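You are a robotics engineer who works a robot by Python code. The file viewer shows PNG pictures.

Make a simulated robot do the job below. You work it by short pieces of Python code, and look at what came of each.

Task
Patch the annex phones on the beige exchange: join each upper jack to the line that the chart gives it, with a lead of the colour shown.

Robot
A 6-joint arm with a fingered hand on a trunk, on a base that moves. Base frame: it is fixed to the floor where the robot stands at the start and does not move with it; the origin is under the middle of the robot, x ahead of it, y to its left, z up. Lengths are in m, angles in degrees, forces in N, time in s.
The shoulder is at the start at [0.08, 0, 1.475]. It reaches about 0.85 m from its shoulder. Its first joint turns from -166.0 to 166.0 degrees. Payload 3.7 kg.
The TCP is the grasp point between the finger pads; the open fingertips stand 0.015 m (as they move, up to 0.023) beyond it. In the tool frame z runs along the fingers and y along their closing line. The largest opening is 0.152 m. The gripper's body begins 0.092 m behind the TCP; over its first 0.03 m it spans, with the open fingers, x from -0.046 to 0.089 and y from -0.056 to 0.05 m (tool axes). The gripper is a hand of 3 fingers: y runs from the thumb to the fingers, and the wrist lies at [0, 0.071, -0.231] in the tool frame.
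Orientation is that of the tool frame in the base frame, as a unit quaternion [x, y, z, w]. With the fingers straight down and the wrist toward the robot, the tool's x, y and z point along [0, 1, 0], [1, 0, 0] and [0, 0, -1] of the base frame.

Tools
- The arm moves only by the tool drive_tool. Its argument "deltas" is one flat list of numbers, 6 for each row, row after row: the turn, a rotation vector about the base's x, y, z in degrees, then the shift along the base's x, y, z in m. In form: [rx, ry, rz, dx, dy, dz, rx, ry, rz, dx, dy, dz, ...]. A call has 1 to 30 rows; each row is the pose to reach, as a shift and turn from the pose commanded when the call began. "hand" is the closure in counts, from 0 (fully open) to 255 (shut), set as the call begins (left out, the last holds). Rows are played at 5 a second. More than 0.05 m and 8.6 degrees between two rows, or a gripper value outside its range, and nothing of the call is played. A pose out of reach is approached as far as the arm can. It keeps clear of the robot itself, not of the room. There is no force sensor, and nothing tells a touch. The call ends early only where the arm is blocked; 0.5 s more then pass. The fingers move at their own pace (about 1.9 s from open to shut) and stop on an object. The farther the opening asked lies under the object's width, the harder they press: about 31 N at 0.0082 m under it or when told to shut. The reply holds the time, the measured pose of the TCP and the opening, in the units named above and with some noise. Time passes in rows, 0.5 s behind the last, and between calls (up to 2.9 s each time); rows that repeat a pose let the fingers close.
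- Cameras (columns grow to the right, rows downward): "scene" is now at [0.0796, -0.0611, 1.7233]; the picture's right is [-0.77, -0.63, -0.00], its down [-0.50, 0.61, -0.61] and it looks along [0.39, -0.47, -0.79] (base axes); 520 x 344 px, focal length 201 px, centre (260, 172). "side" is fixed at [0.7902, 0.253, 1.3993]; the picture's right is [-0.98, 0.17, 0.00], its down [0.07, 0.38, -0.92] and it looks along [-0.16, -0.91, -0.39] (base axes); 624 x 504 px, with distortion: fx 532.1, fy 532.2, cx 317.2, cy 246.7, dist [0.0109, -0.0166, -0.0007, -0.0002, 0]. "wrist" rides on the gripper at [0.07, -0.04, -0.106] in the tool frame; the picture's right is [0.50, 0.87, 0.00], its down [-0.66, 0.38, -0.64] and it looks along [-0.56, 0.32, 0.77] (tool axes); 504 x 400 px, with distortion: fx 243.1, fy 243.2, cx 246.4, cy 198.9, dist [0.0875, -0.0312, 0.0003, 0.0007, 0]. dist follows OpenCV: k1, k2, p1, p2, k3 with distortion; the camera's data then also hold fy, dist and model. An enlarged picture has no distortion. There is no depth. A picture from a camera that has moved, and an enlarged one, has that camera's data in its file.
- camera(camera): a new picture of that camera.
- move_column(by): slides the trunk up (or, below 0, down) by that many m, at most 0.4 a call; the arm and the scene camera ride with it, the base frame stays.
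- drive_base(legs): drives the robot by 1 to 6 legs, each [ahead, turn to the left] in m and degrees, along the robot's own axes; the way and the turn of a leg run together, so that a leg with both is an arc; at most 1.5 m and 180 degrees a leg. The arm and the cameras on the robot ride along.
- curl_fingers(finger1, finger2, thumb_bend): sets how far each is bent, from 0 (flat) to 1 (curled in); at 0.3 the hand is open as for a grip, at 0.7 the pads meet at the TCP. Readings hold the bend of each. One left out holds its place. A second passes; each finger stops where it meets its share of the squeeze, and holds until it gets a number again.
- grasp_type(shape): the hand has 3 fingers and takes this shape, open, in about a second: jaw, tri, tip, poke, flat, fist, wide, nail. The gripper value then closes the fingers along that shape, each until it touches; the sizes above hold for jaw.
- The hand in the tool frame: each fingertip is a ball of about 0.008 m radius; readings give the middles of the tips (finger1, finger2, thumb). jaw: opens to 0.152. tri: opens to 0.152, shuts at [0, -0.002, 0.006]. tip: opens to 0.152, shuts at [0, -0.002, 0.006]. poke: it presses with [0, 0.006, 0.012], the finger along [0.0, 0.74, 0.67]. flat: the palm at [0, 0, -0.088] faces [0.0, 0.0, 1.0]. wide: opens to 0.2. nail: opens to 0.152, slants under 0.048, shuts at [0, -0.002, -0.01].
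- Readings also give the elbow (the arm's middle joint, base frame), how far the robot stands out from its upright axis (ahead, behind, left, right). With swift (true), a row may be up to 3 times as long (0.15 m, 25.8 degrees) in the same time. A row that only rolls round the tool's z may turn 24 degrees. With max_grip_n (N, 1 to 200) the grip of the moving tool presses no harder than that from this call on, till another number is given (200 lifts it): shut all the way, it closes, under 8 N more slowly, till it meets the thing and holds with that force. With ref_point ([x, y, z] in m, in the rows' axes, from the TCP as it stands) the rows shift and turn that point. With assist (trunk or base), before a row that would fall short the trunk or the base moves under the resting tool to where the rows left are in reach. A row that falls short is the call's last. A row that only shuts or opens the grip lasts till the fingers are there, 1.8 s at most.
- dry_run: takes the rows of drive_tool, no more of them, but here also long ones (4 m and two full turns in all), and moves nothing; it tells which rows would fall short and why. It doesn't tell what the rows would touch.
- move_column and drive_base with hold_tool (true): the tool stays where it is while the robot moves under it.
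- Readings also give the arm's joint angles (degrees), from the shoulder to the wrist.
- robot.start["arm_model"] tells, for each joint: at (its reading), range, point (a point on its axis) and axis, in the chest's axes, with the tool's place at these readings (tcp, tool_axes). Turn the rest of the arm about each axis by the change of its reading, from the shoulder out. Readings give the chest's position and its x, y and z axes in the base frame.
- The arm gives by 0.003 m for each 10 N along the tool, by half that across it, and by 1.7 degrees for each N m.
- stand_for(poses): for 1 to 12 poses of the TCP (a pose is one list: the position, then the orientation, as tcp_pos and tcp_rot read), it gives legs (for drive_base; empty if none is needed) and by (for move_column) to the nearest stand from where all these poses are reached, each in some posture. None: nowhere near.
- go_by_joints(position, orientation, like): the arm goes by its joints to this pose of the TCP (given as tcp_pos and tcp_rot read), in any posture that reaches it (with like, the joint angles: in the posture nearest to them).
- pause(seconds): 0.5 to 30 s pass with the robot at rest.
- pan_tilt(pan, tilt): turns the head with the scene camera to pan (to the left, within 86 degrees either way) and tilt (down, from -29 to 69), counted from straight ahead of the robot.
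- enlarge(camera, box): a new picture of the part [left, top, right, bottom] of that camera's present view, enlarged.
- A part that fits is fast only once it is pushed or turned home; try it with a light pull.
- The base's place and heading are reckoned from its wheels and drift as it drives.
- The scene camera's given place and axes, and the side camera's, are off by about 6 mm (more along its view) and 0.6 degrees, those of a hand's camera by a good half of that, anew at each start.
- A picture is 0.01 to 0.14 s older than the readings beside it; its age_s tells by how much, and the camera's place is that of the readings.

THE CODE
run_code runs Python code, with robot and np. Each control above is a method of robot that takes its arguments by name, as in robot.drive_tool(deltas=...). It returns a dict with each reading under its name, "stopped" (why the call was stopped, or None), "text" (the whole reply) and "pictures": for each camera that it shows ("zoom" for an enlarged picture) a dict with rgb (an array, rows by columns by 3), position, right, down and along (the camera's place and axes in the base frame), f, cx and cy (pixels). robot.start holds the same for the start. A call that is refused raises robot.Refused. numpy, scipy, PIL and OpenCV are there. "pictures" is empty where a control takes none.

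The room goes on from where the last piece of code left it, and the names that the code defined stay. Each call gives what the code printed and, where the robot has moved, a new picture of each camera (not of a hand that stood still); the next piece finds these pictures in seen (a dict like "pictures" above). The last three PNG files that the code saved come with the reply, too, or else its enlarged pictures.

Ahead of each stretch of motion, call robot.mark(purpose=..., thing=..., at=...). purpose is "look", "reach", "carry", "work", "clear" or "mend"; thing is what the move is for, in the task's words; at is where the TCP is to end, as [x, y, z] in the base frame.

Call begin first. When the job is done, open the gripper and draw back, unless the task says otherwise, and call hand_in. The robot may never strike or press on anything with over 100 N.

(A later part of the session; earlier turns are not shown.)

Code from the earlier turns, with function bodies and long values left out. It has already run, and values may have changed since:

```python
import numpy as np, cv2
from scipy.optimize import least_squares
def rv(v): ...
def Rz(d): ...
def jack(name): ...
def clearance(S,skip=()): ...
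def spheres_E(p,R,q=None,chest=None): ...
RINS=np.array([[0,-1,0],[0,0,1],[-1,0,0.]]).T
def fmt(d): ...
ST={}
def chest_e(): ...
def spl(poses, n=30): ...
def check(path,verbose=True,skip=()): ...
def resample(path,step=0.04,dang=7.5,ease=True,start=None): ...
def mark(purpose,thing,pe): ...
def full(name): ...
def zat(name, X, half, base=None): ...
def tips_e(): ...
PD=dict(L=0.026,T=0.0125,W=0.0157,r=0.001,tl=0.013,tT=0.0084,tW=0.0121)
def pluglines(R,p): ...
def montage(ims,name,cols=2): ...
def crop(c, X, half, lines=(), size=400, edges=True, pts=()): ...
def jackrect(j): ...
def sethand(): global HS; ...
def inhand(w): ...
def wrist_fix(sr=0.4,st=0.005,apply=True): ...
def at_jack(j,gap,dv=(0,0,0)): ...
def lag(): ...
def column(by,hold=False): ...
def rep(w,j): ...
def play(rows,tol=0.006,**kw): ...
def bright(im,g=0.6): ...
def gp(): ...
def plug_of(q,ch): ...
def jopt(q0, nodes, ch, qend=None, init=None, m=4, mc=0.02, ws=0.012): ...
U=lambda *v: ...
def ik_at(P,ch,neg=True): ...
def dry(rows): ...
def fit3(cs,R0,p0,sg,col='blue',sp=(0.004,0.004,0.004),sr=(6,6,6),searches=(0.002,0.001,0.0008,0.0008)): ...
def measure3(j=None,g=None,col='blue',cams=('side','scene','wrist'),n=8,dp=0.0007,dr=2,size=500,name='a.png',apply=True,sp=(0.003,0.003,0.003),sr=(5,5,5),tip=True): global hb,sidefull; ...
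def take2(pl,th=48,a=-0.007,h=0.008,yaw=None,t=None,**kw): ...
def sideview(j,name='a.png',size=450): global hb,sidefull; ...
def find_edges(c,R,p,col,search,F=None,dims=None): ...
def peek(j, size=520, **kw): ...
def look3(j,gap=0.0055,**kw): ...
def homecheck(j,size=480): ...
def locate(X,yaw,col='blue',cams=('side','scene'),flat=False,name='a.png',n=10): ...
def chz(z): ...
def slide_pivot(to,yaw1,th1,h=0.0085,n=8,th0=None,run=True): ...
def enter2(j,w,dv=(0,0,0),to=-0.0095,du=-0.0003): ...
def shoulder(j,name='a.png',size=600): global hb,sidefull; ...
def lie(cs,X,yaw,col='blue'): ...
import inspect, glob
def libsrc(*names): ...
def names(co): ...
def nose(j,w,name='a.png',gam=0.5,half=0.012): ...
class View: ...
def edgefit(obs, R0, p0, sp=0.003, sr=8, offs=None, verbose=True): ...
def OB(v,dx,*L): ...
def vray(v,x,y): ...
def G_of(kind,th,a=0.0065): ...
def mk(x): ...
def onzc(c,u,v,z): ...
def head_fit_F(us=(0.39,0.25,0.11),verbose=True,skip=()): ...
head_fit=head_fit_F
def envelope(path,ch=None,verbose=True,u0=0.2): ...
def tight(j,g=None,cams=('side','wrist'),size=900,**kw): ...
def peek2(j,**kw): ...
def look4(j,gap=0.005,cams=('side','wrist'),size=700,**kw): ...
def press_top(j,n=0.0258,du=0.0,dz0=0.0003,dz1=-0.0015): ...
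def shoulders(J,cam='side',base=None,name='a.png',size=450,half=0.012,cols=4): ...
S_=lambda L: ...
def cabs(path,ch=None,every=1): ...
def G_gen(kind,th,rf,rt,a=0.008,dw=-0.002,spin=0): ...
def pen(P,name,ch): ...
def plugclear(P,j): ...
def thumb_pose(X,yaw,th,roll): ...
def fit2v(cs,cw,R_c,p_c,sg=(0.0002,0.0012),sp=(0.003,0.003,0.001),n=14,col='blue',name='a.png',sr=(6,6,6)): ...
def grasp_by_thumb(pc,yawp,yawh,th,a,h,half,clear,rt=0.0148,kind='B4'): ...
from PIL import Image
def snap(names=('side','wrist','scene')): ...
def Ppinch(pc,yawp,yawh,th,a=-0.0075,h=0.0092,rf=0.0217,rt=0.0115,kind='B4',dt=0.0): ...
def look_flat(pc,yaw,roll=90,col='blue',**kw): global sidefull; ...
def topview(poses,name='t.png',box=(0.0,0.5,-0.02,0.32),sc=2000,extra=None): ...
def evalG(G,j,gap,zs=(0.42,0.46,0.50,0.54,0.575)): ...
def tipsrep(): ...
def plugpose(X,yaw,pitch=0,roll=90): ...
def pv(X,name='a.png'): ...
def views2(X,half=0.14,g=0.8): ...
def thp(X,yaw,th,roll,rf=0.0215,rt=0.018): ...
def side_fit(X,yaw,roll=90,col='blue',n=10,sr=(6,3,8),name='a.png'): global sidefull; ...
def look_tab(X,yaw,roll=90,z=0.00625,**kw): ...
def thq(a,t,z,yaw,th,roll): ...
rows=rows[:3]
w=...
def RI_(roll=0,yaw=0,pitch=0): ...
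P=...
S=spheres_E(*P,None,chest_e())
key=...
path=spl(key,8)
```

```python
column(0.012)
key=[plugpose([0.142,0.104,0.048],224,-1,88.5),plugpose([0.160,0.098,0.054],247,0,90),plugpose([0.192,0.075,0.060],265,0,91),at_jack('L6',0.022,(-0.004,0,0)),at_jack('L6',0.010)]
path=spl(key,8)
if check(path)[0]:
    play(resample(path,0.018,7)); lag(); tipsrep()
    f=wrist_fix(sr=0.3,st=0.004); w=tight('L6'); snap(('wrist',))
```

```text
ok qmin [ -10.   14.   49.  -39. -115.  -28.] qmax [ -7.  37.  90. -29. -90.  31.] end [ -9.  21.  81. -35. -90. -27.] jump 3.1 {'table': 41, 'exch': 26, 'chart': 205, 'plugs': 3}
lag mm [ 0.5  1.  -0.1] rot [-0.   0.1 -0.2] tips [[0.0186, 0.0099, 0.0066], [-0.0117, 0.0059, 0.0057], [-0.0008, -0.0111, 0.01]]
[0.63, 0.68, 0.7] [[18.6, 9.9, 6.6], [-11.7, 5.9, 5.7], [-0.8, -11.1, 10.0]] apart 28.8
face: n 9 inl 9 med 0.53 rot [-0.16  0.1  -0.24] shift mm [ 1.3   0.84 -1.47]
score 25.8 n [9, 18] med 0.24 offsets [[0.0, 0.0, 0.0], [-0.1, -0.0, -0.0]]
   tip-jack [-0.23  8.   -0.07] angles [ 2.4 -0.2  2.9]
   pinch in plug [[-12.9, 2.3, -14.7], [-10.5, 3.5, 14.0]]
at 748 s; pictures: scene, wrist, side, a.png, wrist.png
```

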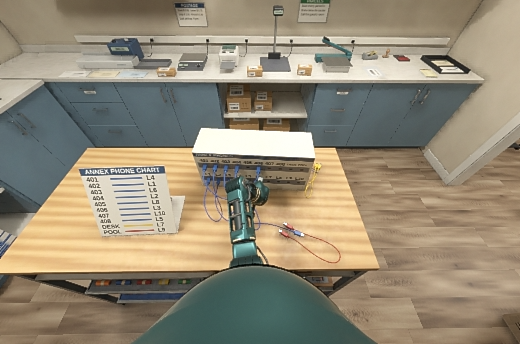

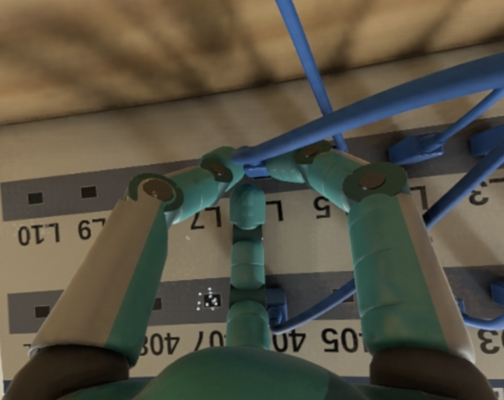

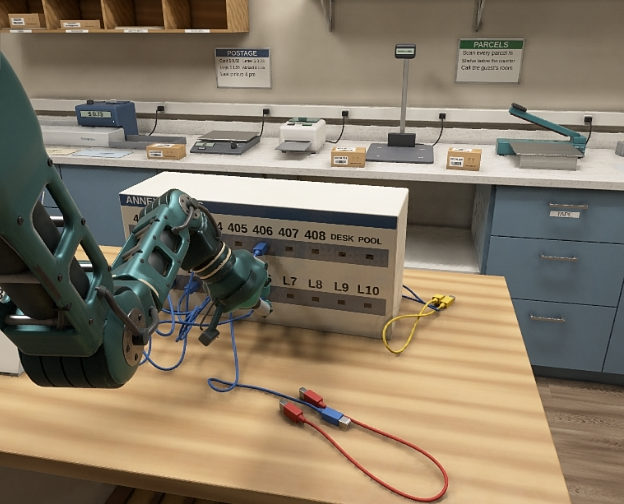

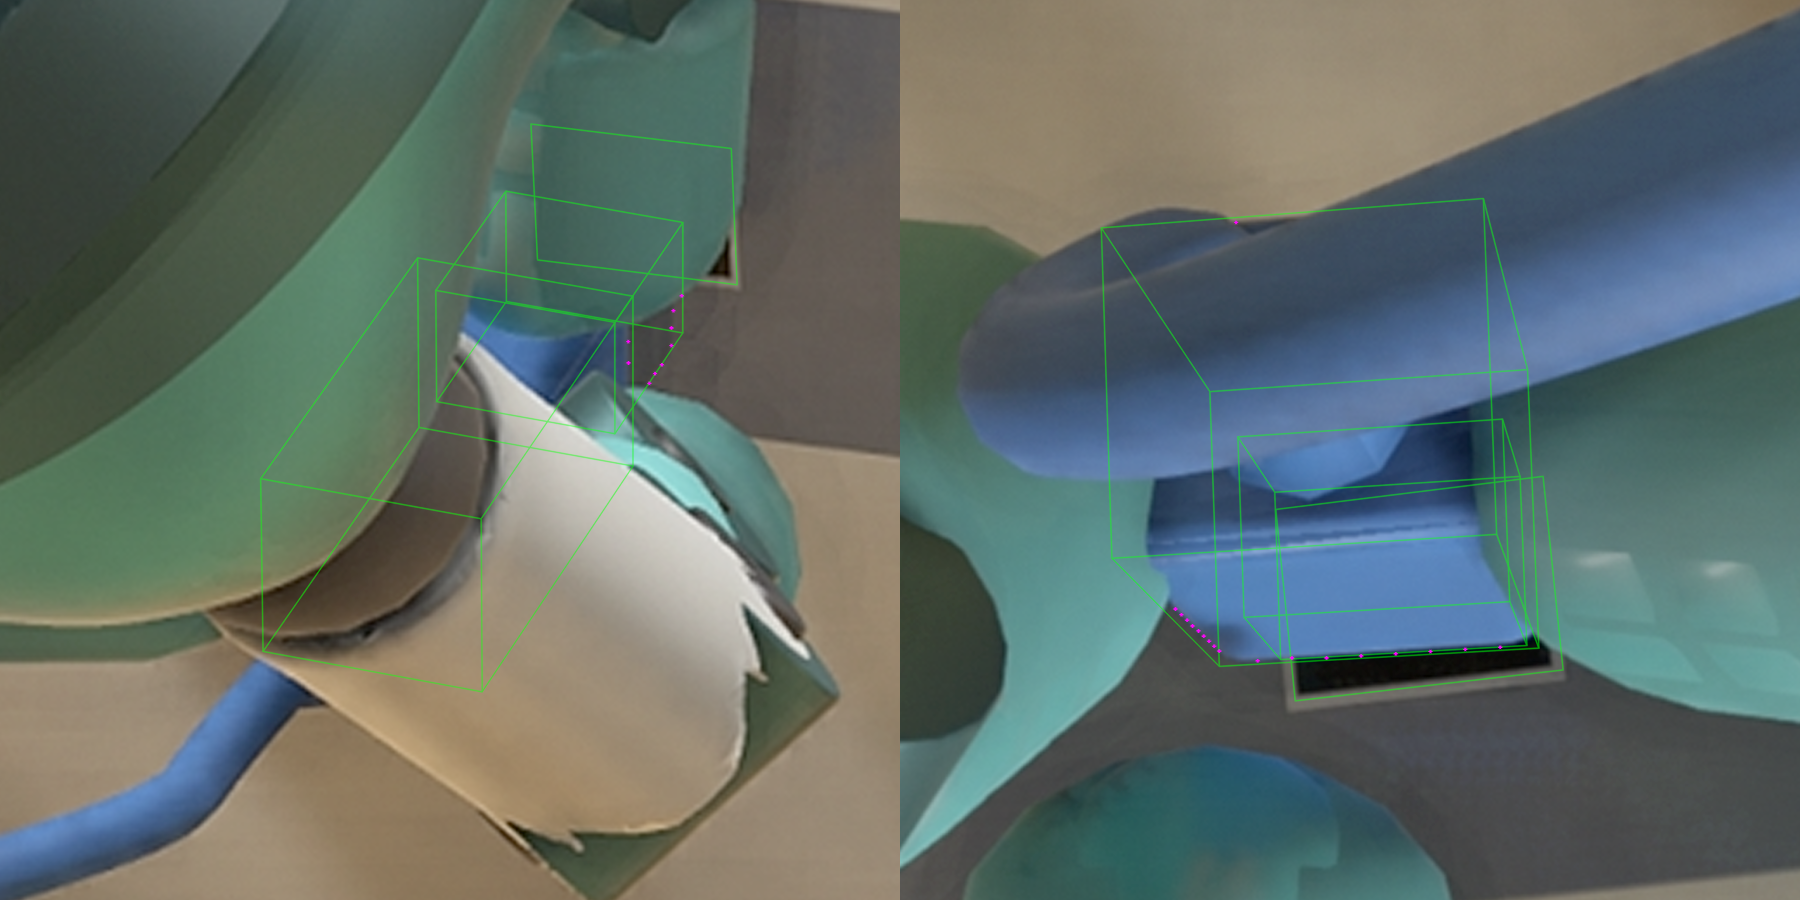

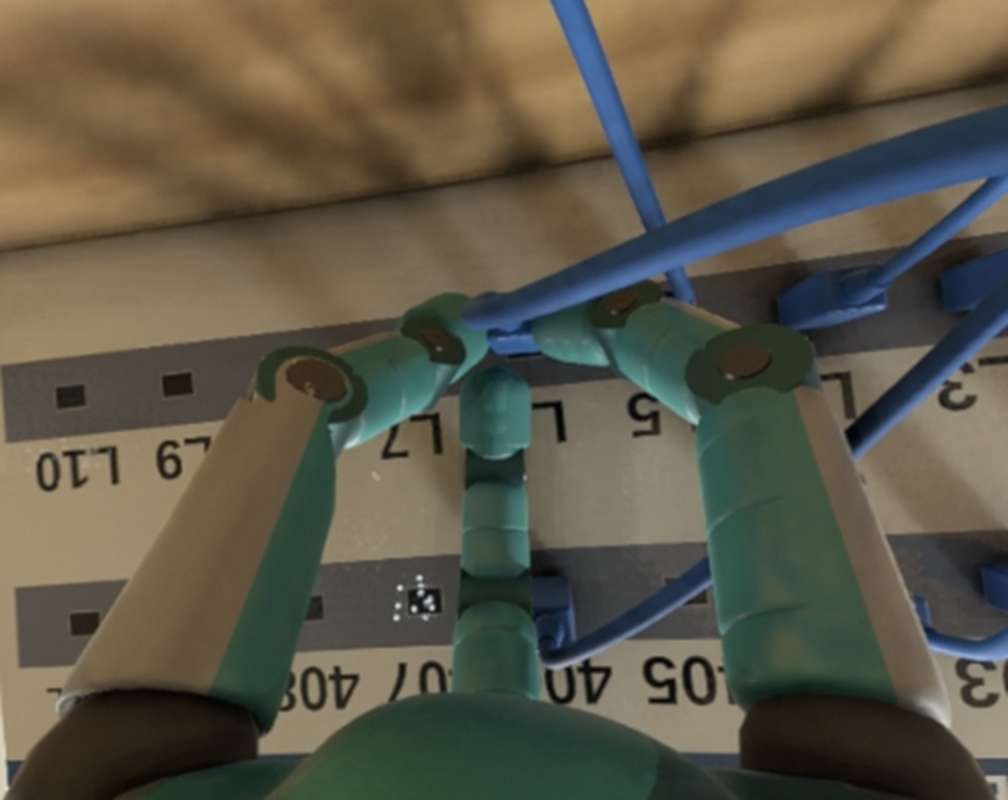

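```python
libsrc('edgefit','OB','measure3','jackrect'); 
X=w[1]+w[0][:,1]*0.003; cw=zat('wrist',X,0.016); print(cw.rgb.shape,cw.f)
im=bright(crop(cw,X,0.012,size=1200,edges=False),0.7); Image.fromarray(im).save('a.png')
cs=zat('side',w[1]+w[0][:,0]*0.02,0.02); im=crop(cs,w[1]+w[0][:,0]*0.02+[-0.004,0,-0.002],0.008,size=1000,edges=False).astype(float); im=np.clip((im-55)*4,0,255).astype(np.uint8); Image.fromarray(im).save('b.png')
```

```text
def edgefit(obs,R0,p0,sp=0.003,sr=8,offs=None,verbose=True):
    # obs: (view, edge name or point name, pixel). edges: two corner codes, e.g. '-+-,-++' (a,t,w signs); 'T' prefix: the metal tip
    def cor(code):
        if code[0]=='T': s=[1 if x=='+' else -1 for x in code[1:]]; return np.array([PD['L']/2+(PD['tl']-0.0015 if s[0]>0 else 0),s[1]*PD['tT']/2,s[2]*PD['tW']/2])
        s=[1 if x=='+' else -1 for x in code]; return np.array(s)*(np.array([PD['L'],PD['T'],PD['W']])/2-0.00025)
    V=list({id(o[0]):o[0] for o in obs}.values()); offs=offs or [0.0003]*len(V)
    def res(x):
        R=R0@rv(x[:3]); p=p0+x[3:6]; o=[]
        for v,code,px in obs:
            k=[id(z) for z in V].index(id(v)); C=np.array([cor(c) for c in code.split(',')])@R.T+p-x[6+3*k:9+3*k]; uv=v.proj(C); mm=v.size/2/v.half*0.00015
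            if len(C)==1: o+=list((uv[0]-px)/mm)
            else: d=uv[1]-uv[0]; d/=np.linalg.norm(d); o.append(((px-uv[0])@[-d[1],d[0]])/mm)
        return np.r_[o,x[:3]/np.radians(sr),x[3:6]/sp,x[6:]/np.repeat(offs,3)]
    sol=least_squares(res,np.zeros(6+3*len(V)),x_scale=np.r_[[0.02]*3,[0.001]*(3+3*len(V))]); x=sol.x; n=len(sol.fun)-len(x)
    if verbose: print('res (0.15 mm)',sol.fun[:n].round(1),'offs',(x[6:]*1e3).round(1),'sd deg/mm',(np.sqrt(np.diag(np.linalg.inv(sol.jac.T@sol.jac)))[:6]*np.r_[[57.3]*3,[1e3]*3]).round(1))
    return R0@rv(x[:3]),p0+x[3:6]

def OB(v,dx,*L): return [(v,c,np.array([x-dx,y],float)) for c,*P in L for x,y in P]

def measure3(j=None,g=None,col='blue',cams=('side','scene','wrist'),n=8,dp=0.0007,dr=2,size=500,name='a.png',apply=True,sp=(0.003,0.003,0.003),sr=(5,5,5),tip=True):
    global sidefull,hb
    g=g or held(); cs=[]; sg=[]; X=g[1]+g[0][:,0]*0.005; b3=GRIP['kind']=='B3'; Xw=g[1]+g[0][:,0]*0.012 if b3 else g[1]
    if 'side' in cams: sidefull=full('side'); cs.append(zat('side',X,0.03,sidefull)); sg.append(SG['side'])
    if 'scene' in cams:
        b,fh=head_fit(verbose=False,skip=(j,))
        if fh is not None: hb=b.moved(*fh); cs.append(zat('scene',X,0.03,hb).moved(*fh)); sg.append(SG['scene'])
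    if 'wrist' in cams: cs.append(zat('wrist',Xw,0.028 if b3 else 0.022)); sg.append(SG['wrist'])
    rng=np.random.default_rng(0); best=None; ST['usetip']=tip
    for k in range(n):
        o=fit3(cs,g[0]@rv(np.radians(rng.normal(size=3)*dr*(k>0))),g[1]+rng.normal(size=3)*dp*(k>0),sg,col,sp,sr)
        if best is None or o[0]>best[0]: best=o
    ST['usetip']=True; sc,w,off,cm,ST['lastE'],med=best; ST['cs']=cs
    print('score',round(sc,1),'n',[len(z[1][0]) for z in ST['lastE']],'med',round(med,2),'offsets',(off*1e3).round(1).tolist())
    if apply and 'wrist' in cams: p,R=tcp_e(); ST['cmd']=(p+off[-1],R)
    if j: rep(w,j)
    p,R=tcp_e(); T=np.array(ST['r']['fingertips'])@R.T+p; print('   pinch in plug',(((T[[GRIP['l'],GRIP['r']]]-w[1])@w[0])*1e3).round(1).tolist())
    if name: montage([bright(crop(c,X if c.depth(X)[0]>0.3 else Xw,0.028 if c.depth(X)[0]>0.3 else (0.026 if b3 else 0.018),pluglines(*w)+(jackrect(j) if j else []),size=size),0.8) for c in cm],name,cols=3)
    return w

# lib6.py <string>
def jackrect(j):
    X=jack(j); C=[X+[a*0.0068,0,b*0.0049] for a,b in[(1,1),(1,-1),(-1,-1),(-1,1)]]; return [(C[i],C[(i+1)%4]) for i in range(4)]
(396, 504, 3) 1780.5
at 748 s; pictures: a.png, b.png
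```

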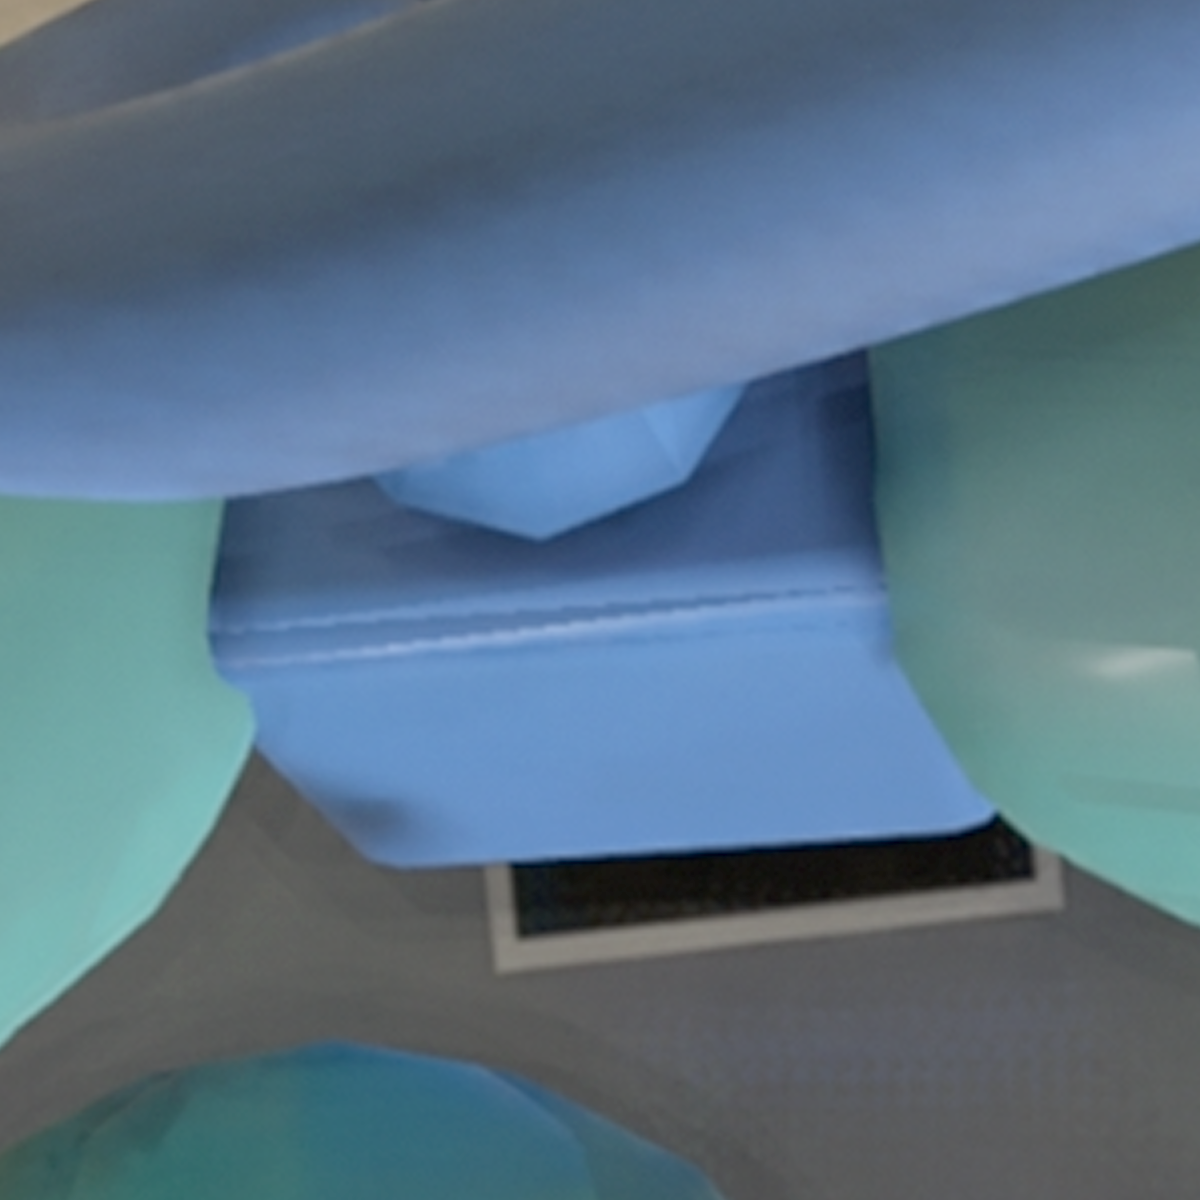

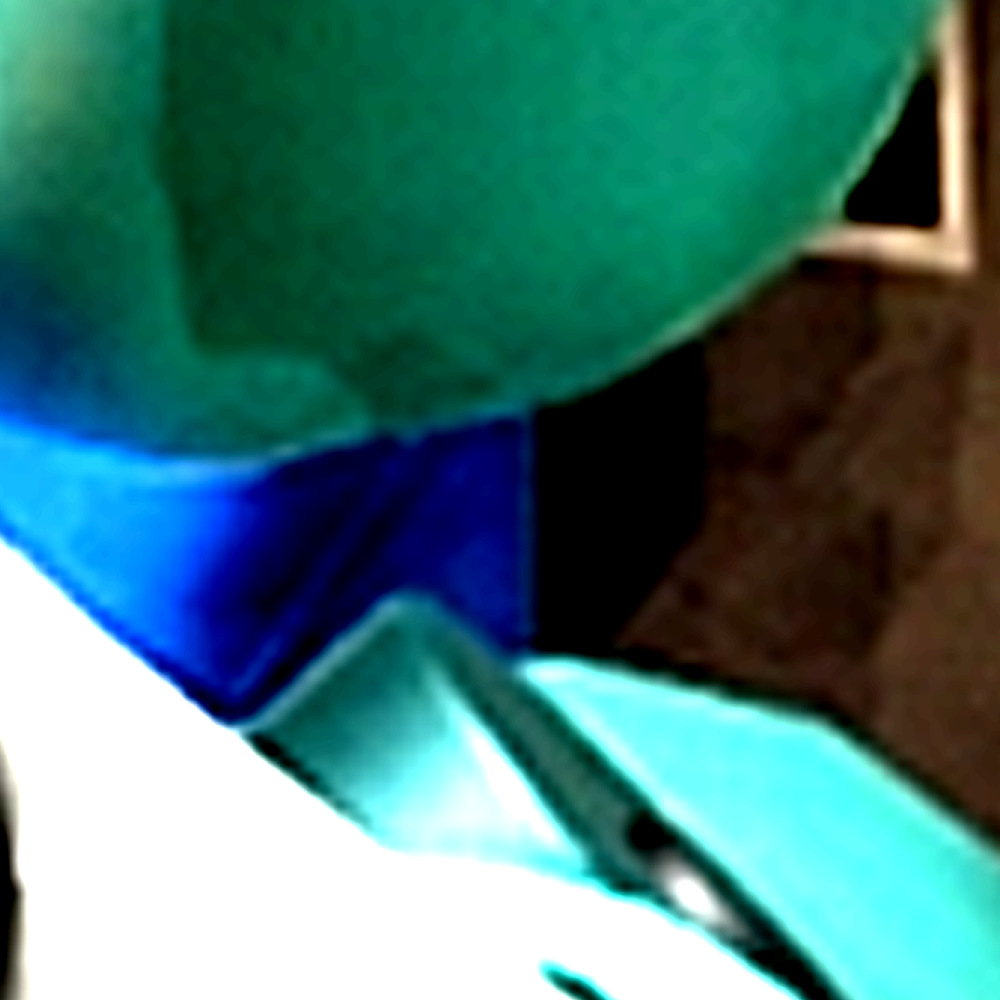

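```python
import inspect
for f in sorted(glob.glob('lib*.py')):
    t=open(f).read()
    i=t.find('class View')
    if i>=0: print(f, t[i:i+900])
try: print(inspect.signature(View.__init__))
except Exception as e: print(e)
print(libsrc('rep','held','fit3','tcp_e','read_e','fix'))
rep(w,'L6')
X=w[1]+w[0][:,0]*0.008
cw=zat('wrist',X,0.022); cs=zat('side',X,0.03)
montage([bright(crop(cw,X,0.02,size=900,edges=False),0.5),bright(crop(cw,X,0.02,pluglines(*w)+jackrect('L6'),size=900,edges=False),0.5)],'a.png')
montage([bright(crop(cs,X,0.025,size=900,edges=False),0.6),bright(crop(cs,X,0.025,pluglines(*w)+jackrect('L6'),size=900,edges=False),0.6)],'b.png')
```

```text
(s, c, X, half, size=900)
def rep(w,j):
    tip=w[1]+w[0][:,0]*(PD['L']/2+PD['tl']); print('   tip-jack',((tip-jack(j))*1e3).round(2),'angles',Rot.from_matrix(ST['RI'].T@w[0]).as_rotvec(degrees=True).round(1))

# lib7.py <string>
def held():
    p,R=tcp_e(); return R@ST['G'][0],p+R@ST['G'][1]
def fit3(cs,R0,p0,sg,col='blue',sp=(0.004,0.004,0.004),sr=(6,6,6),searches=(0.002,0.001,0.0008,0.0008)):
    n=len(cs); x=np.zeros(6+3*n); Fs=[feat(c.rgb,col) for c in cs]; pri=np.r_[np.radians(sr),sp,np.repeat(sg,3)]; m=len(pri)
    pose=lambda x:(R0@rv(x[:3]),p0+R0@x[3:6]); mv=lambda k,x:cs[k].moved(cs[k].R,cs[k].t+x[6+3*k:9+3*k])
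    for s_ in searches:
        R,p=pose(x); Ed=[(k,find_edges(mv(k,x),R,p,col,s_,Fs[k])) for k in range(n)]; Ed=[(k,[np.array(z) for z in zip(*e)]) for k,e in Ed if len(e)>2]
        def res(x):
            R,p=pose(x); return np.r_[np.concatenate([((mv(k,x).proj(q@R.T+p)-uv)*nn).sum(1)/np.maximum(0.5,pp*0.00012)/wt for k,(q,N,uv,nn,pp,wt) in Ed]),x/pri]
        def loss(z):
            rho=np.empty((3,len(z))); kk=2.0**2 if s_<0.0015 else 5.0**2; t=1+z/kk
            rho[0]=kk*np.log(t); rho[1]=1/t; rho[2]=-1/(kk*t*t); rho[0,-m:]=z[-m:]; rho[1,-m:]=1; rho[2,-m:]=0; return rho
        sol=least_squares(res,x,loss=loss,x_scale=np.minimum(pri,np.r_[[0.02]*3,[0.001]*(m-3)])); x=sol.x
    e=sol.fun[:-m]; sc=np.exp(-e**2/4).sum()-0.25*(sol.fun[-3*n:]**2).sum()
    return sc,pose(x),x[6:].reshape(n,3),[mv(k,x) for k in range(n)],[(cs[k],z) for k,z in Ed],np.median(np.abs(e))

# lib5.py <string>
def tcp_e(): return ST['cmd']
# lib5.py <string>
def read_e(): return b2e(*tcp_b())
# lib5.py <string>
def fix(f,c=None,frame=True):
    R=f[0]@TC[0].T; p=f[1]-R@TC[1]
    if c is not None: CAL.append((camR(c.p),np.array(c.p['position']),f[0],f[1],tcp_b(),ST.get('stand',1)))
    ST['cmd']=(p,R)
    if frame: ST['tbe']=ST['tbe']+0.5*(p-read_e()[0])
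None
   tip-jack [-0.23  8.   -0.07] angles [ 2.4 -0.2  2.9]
at 748 s; pictures: a.png, b.png
```

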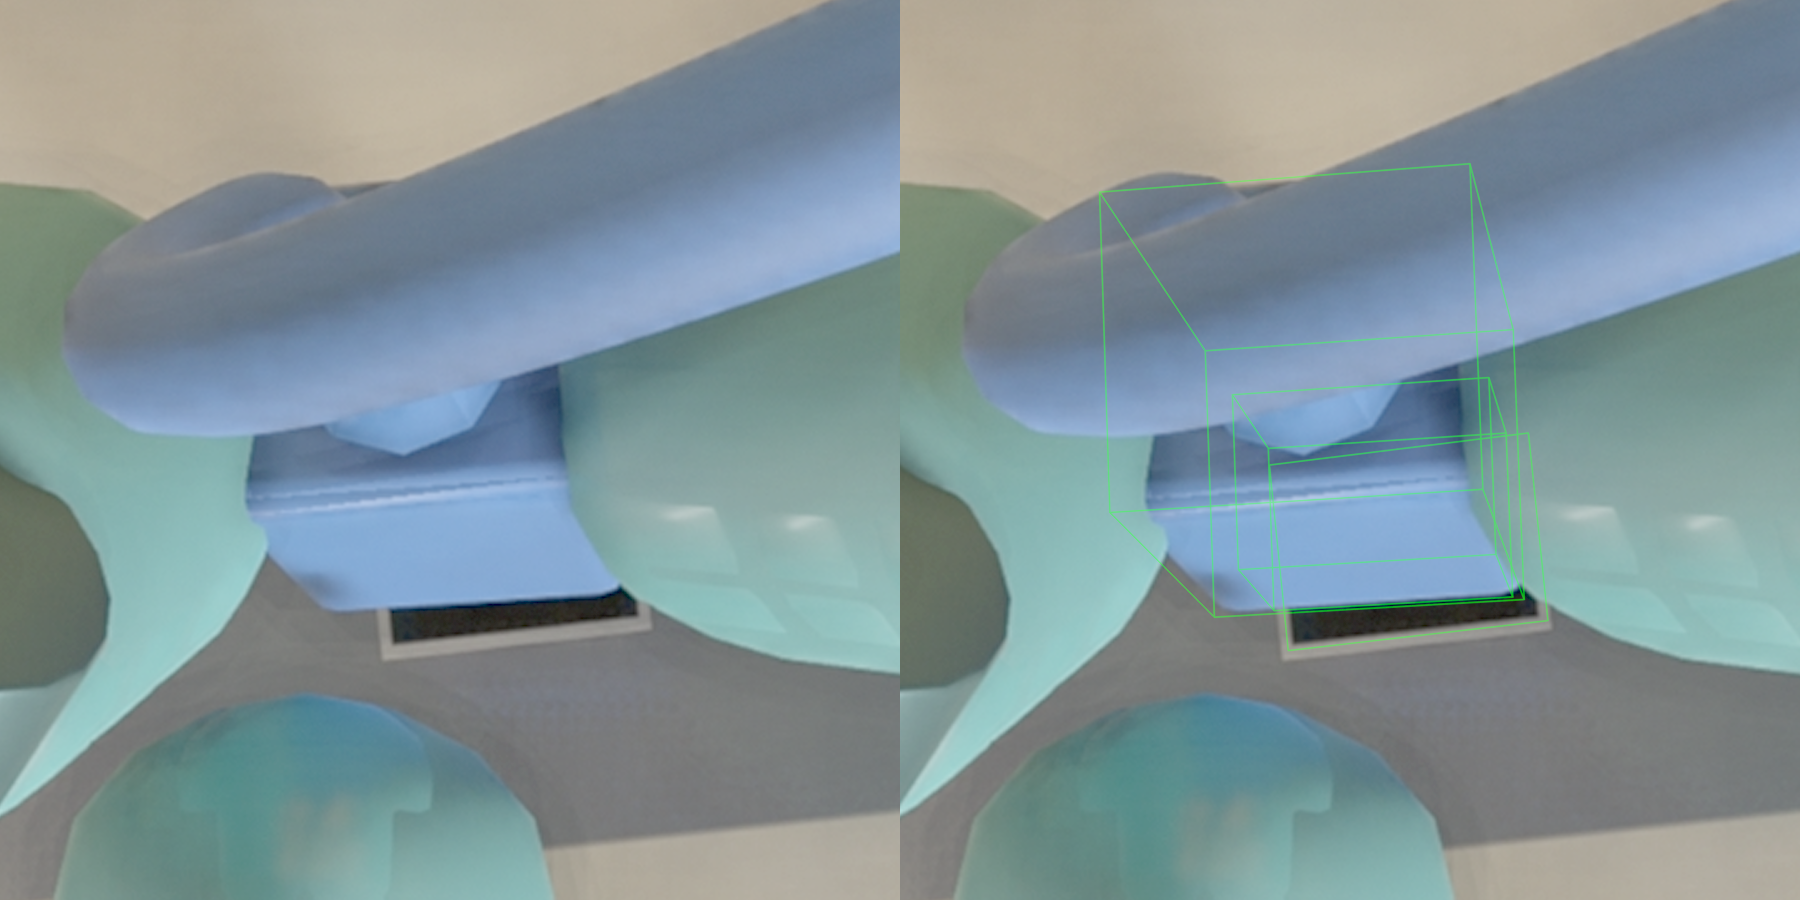

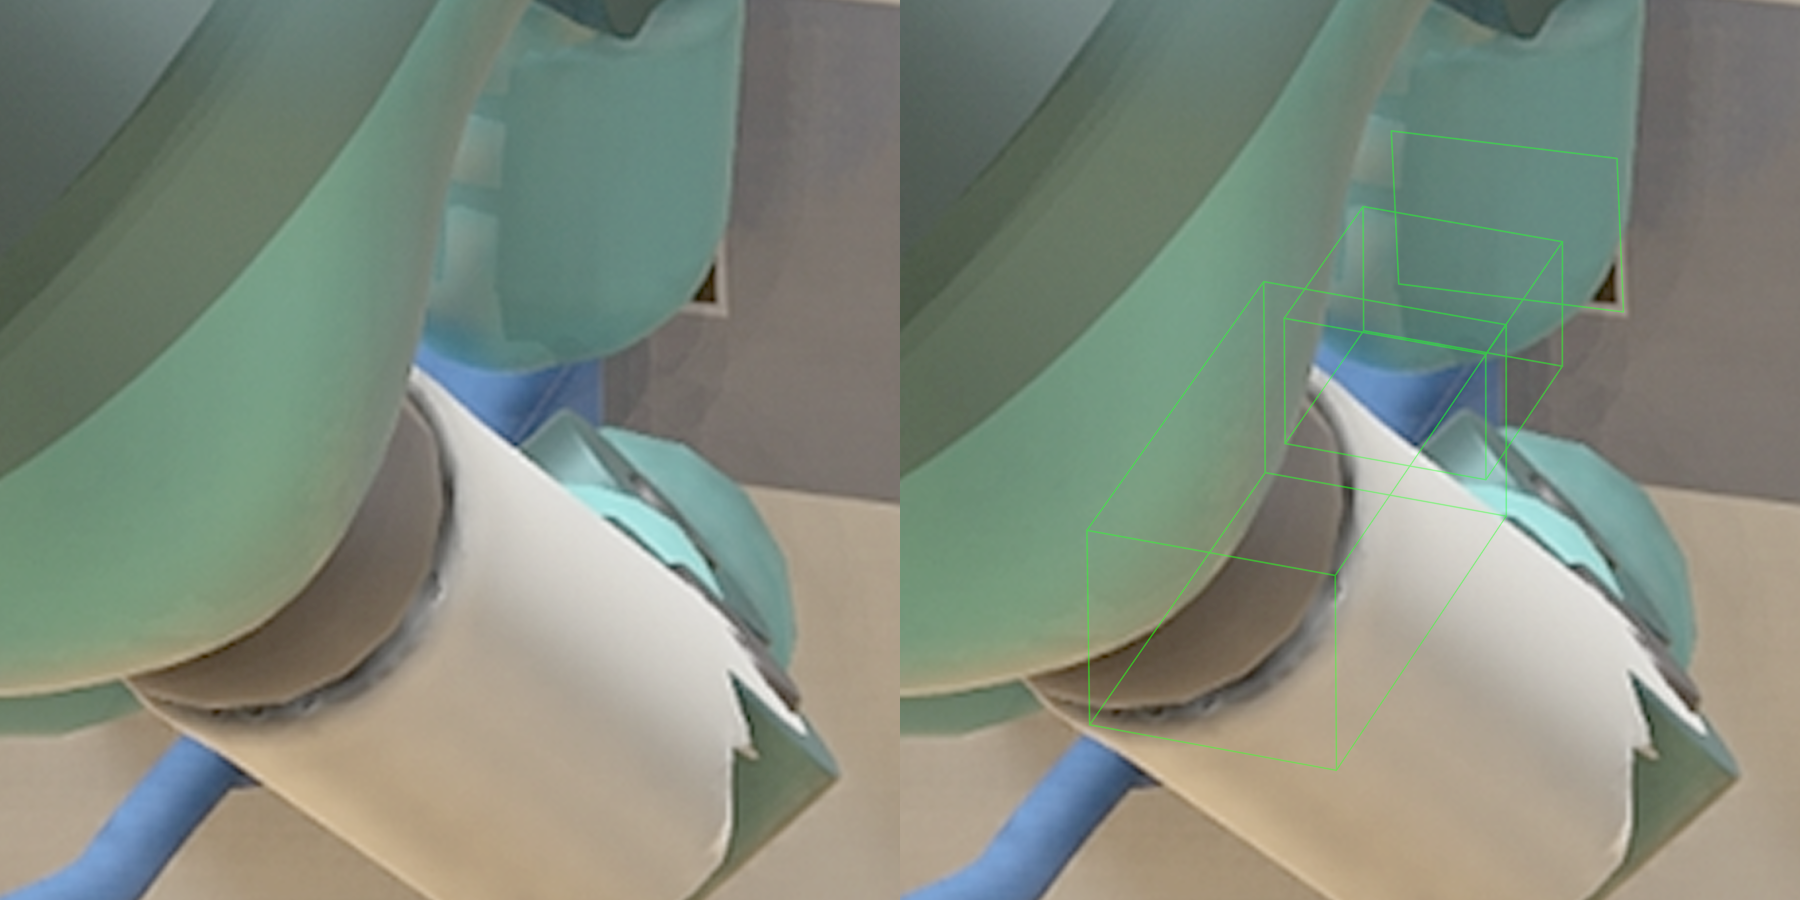

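```python
X=w[1]+w[0][:,1]*0.003
cw=zat('wrist',X,0.014); VW=View(cw,X,0.012,1400)
Image.fromarray(bright(crop(cw,X,0.012,size=1400,edges=False),0.55)).save('a.png')
Xs=w[1]+w[0][:,0]*0.012
sidefull=full('side'); cs=zat('side',Xs,0.03,sidefull); VS=View(cs,Xs,0.014,1400)
Image.fromarray(bright(crop(cs,Xs,0.014,size=1400,edges=False),0.6)).save('b.png')
b,fh=head_fit(verbose=True,skip=('L6',))
if fh is not None:
    hb=b.moved(*fh); ch_=zat('scene',Xs,0.03,hb).moved(*fh)
    montage([bright(crop(ch_,Xs,0.04,size=800,edges=False),0.6),bright(crop(ch_,Xs,0.04,pluglines(*w)+jackrect('L6'),size=800,edges=False),0.6)],'c.png')
print([m for m in dir(VW) if not m.startswith('__')])
print('plug axes in E',w[0].round(3))
```

```text
face: n 76 inl 76 med 0.27 rot [-0.08 -0.09  0.16] shift mm [-0.49  5.83  1.08]
['X', 'c', 'half', 'img', 'k', 'proj', 'ray', 'size', 'uv']
plug axes in E [[ 0.003 -0.06  -0.998]
 [-0.999  0.049 -0.006]
 [ 0.05   0.997 -0.06 ]]
at 748 s; pictures: a.png, b.png, c.png
```

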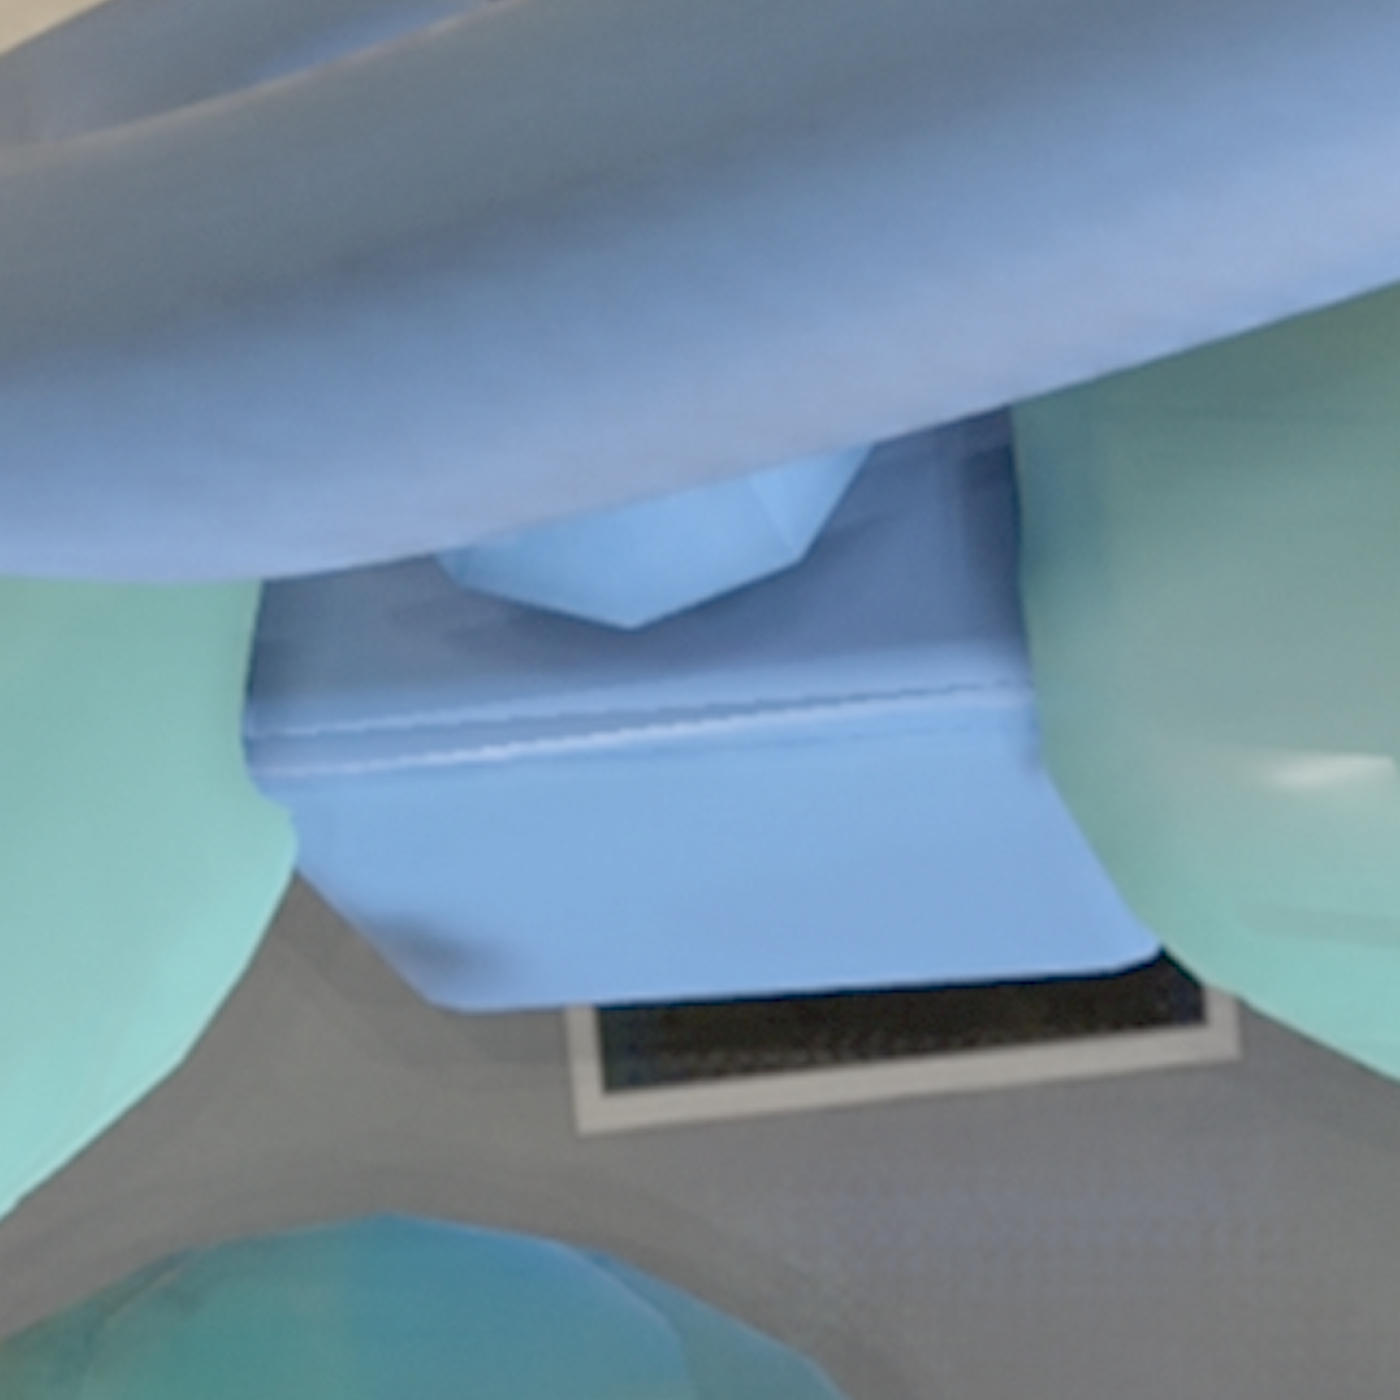

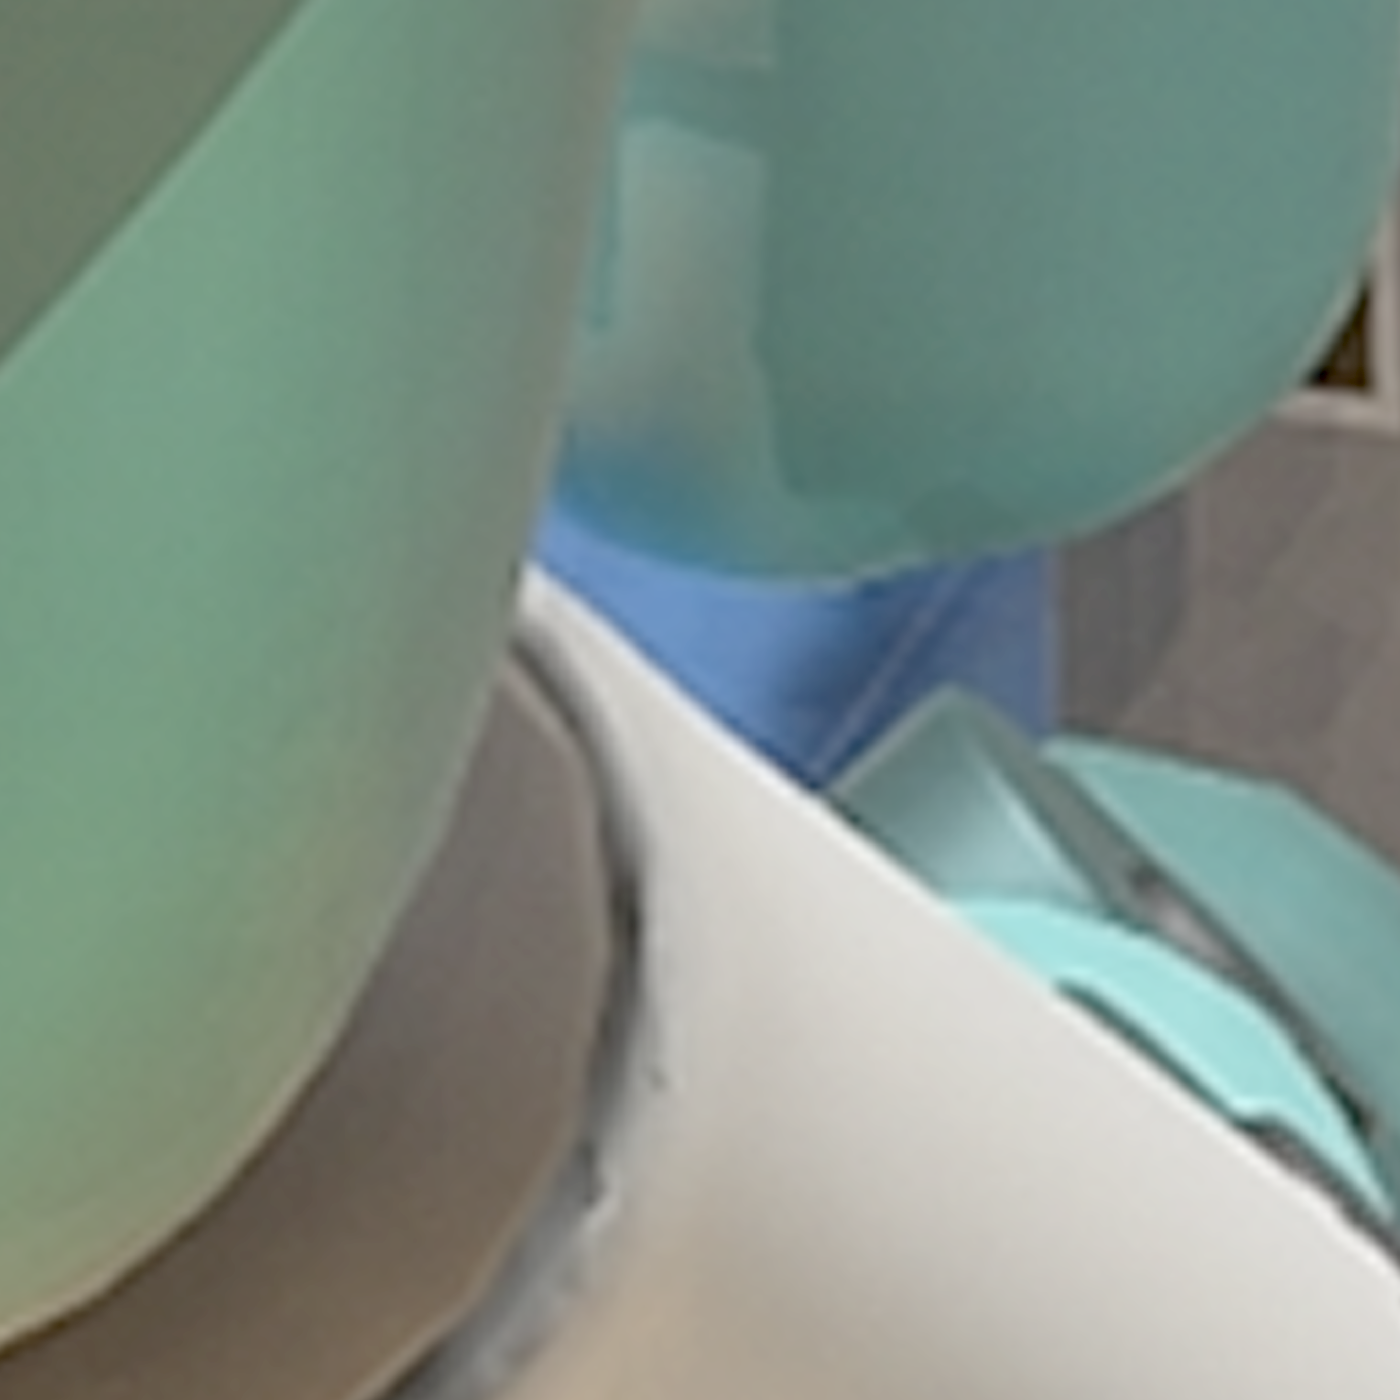

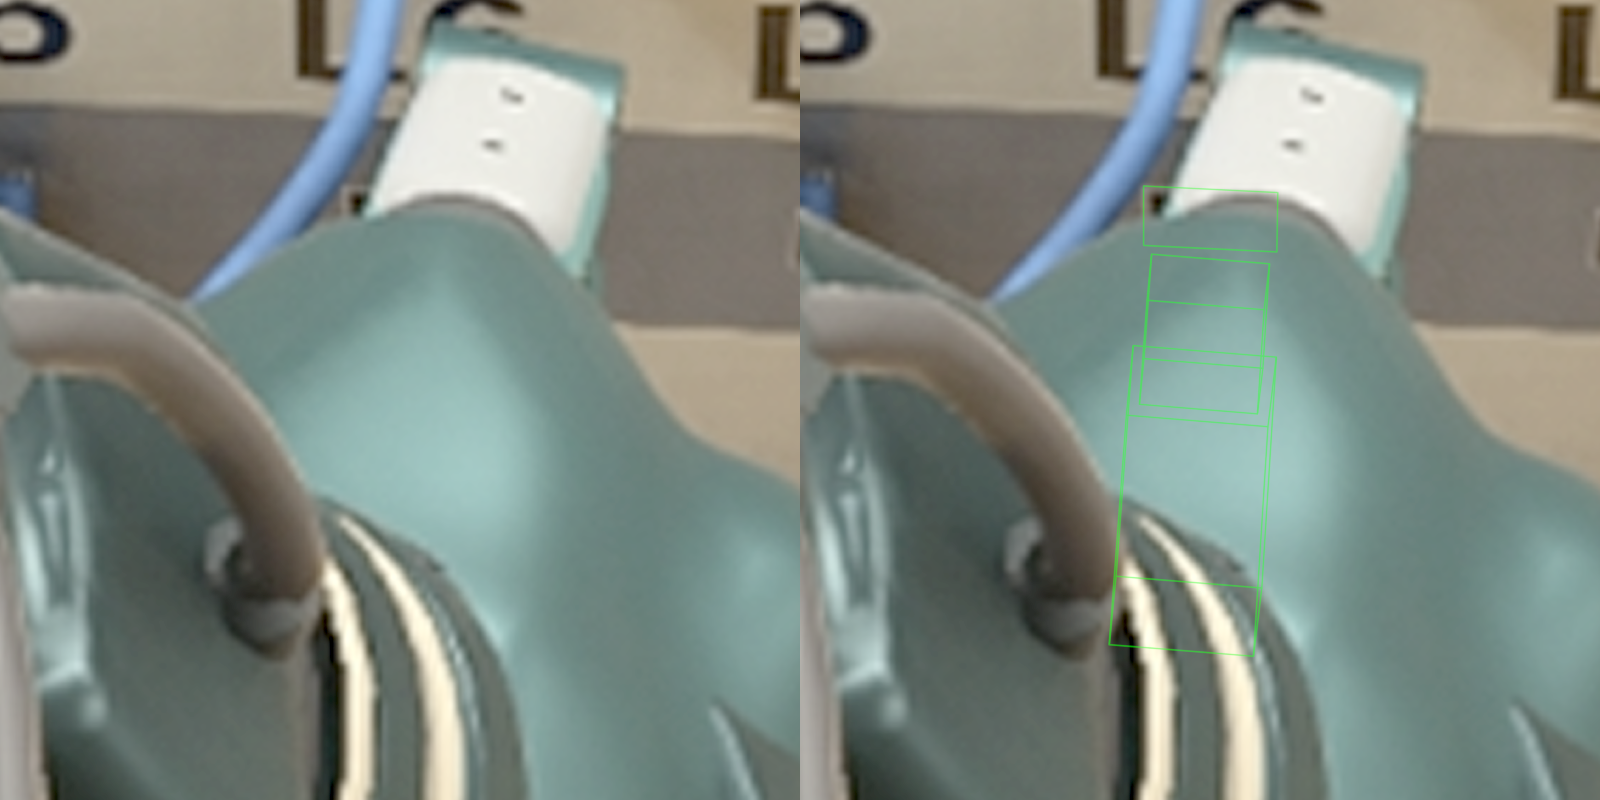

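```python
J=jack('L6')
print('jack corners wrist',VW.proj(np.array([J+[-0.0068,0,0.0049],J+[0.0068,0,0.0049],J+[-0.0064,0,0.00455],J+[0.0064,0,0.00455]])).round())
print('jack corner side',VS.proj(np.array([J+[-0.0068,0,-0.0049],J+[-0.0064,0,-0.00455]])).round())
def edgefit2(obs,pts,R0,p0,sp=0.003,sr=8,offs=None):
    # obs as in edgefit; pts: (view, local point, pixel, sigma mm, axes mask)
    def cor(code):
        s=[1 if x=='+' else -1 for x in code]; return np.array(s)*(np.array([PD['L'],PD['T'],PD['W']])/2-0.00025)
    V=list({id(o[0]):o[0] for o in list(obs)+list(pts)}.values()); ids=[id(z) for z in V]
    def res(x):
        R=R0@rv(x[:3]); p=p0+x[3:6]; o=[]
        for v,code,px in obs:
            k=ids.index(id(v)); C=(np.array([cor(c) for c in code.split(',')]) if isinstance(code,str) else np.array(code))@R.T+p-x[6+3*k:9+3*k]; uv=v.proj(C); mm=v.size/2/v.half*0.00015
            d=uv[1]-uv[0]; d/=np.linalg.norm(d); o.append(((px-uv[0])@[-d[1],d[0]])/mm)
        for v,q,px,sg,mask in pts:
            k=ids.index(id(v)); uv=v.proj(np.array([q])@R.T+p-x[6+3*k:9+3*k])[0]; o+=list(((uv-px)/(v.size/2/v.half*sg*1e-3))[list(mask)])
        return np.r_[o,x[:3]/np.radians(sr),x[3:6]/sp,x[6:]/np.repeat(offs,3)]
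    sol=least_squares(res,np.zeros(6+3*len(V)),x_scale=np.r_[[0.02]*3,[0.001]*(3+3*len(V))]); x=sol.x; n=len(sol.fun)-len(x)
    print('res',sol.fun[:n].round(1),'offs',(x[6:]*1e3).round(1),'sd deg/mm',(np.sqrt(np.diag(np.linalg.inv(sol.jac.T@sol.jac)))[:6]*np.r_[[57.3]*3,[1e3]*3]).round(1))
    return R0@rv(x[:3]),p0+x[3:6]
L2,T2,W2=PD['L']/2,PD['T']/2,PD['W']/2
fe=[(L2-0.0008,T2,0.005),(L2-0.0008,T2,-0.005)]
obs=OB(VW,0,(fe,(480,1012),(800,992),(1100,972)),('-++,+++',(300,875),(425,995)),('-++,-+-',(300,748),(950,688)))+OB(VS,0,('-++,+++',(815,770),(950,580)),('+++,+-+',(1057,560),(1055,720)))
pts=[(VW,(L2-0.0008,T2,W2-0.001),np.array([480,1012]),0.3,(0,)),(VW,(L2-0.0008,T2,-W2+0.001),np.array([1110,971]),0.3,(0,)),(VW,(-L2,0.0042,0),np.array([630,628]),0.15,(0,))]
w2=edgefit2(obs,pts,w[0],w[1],offs=[0.00015,0.0003]); rep(w2,'L6'); print(w2[0].round(3))
montage([bright(crop(cw,X,0.012,pluglines(*w2)+jackrect('L6'),size=900,edges=False),0.55),bright(crop(cs,Xs,0.016,pluglines(*w2)+jackrect('L6'),size=900,edges=False),0.6)],'a.png')
```

```text
jack corners wrist [[ 592. 1111.]
 [1230. 1037.]
 [ 609. 1092.]
 [1209. 1023.]]
jack corner side [[1393.  416.]
 [1374.  398.]]
res [-0.6  0.   0.5  0.9 -0.5  0.1 -0.5 -0.4 -0.1 -0.5  0.3 -0.5  0.8 -0.2] offs [ 0.  -0.   0.  -0.1  0.  -0.2] sd deg/mm [0.7 0.4 0.3 0.2 0.7 0.2]
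   tip-jack [-0.29  7.1  -0.26] angles [ 1.1 -0.7  2.9]
[[-0.005 -0.037 -0.999]
 [-0.999  0.051  0.003]
 [ 0.051  0.998 -0.037]]
at 748 s; pictures: a.png
```

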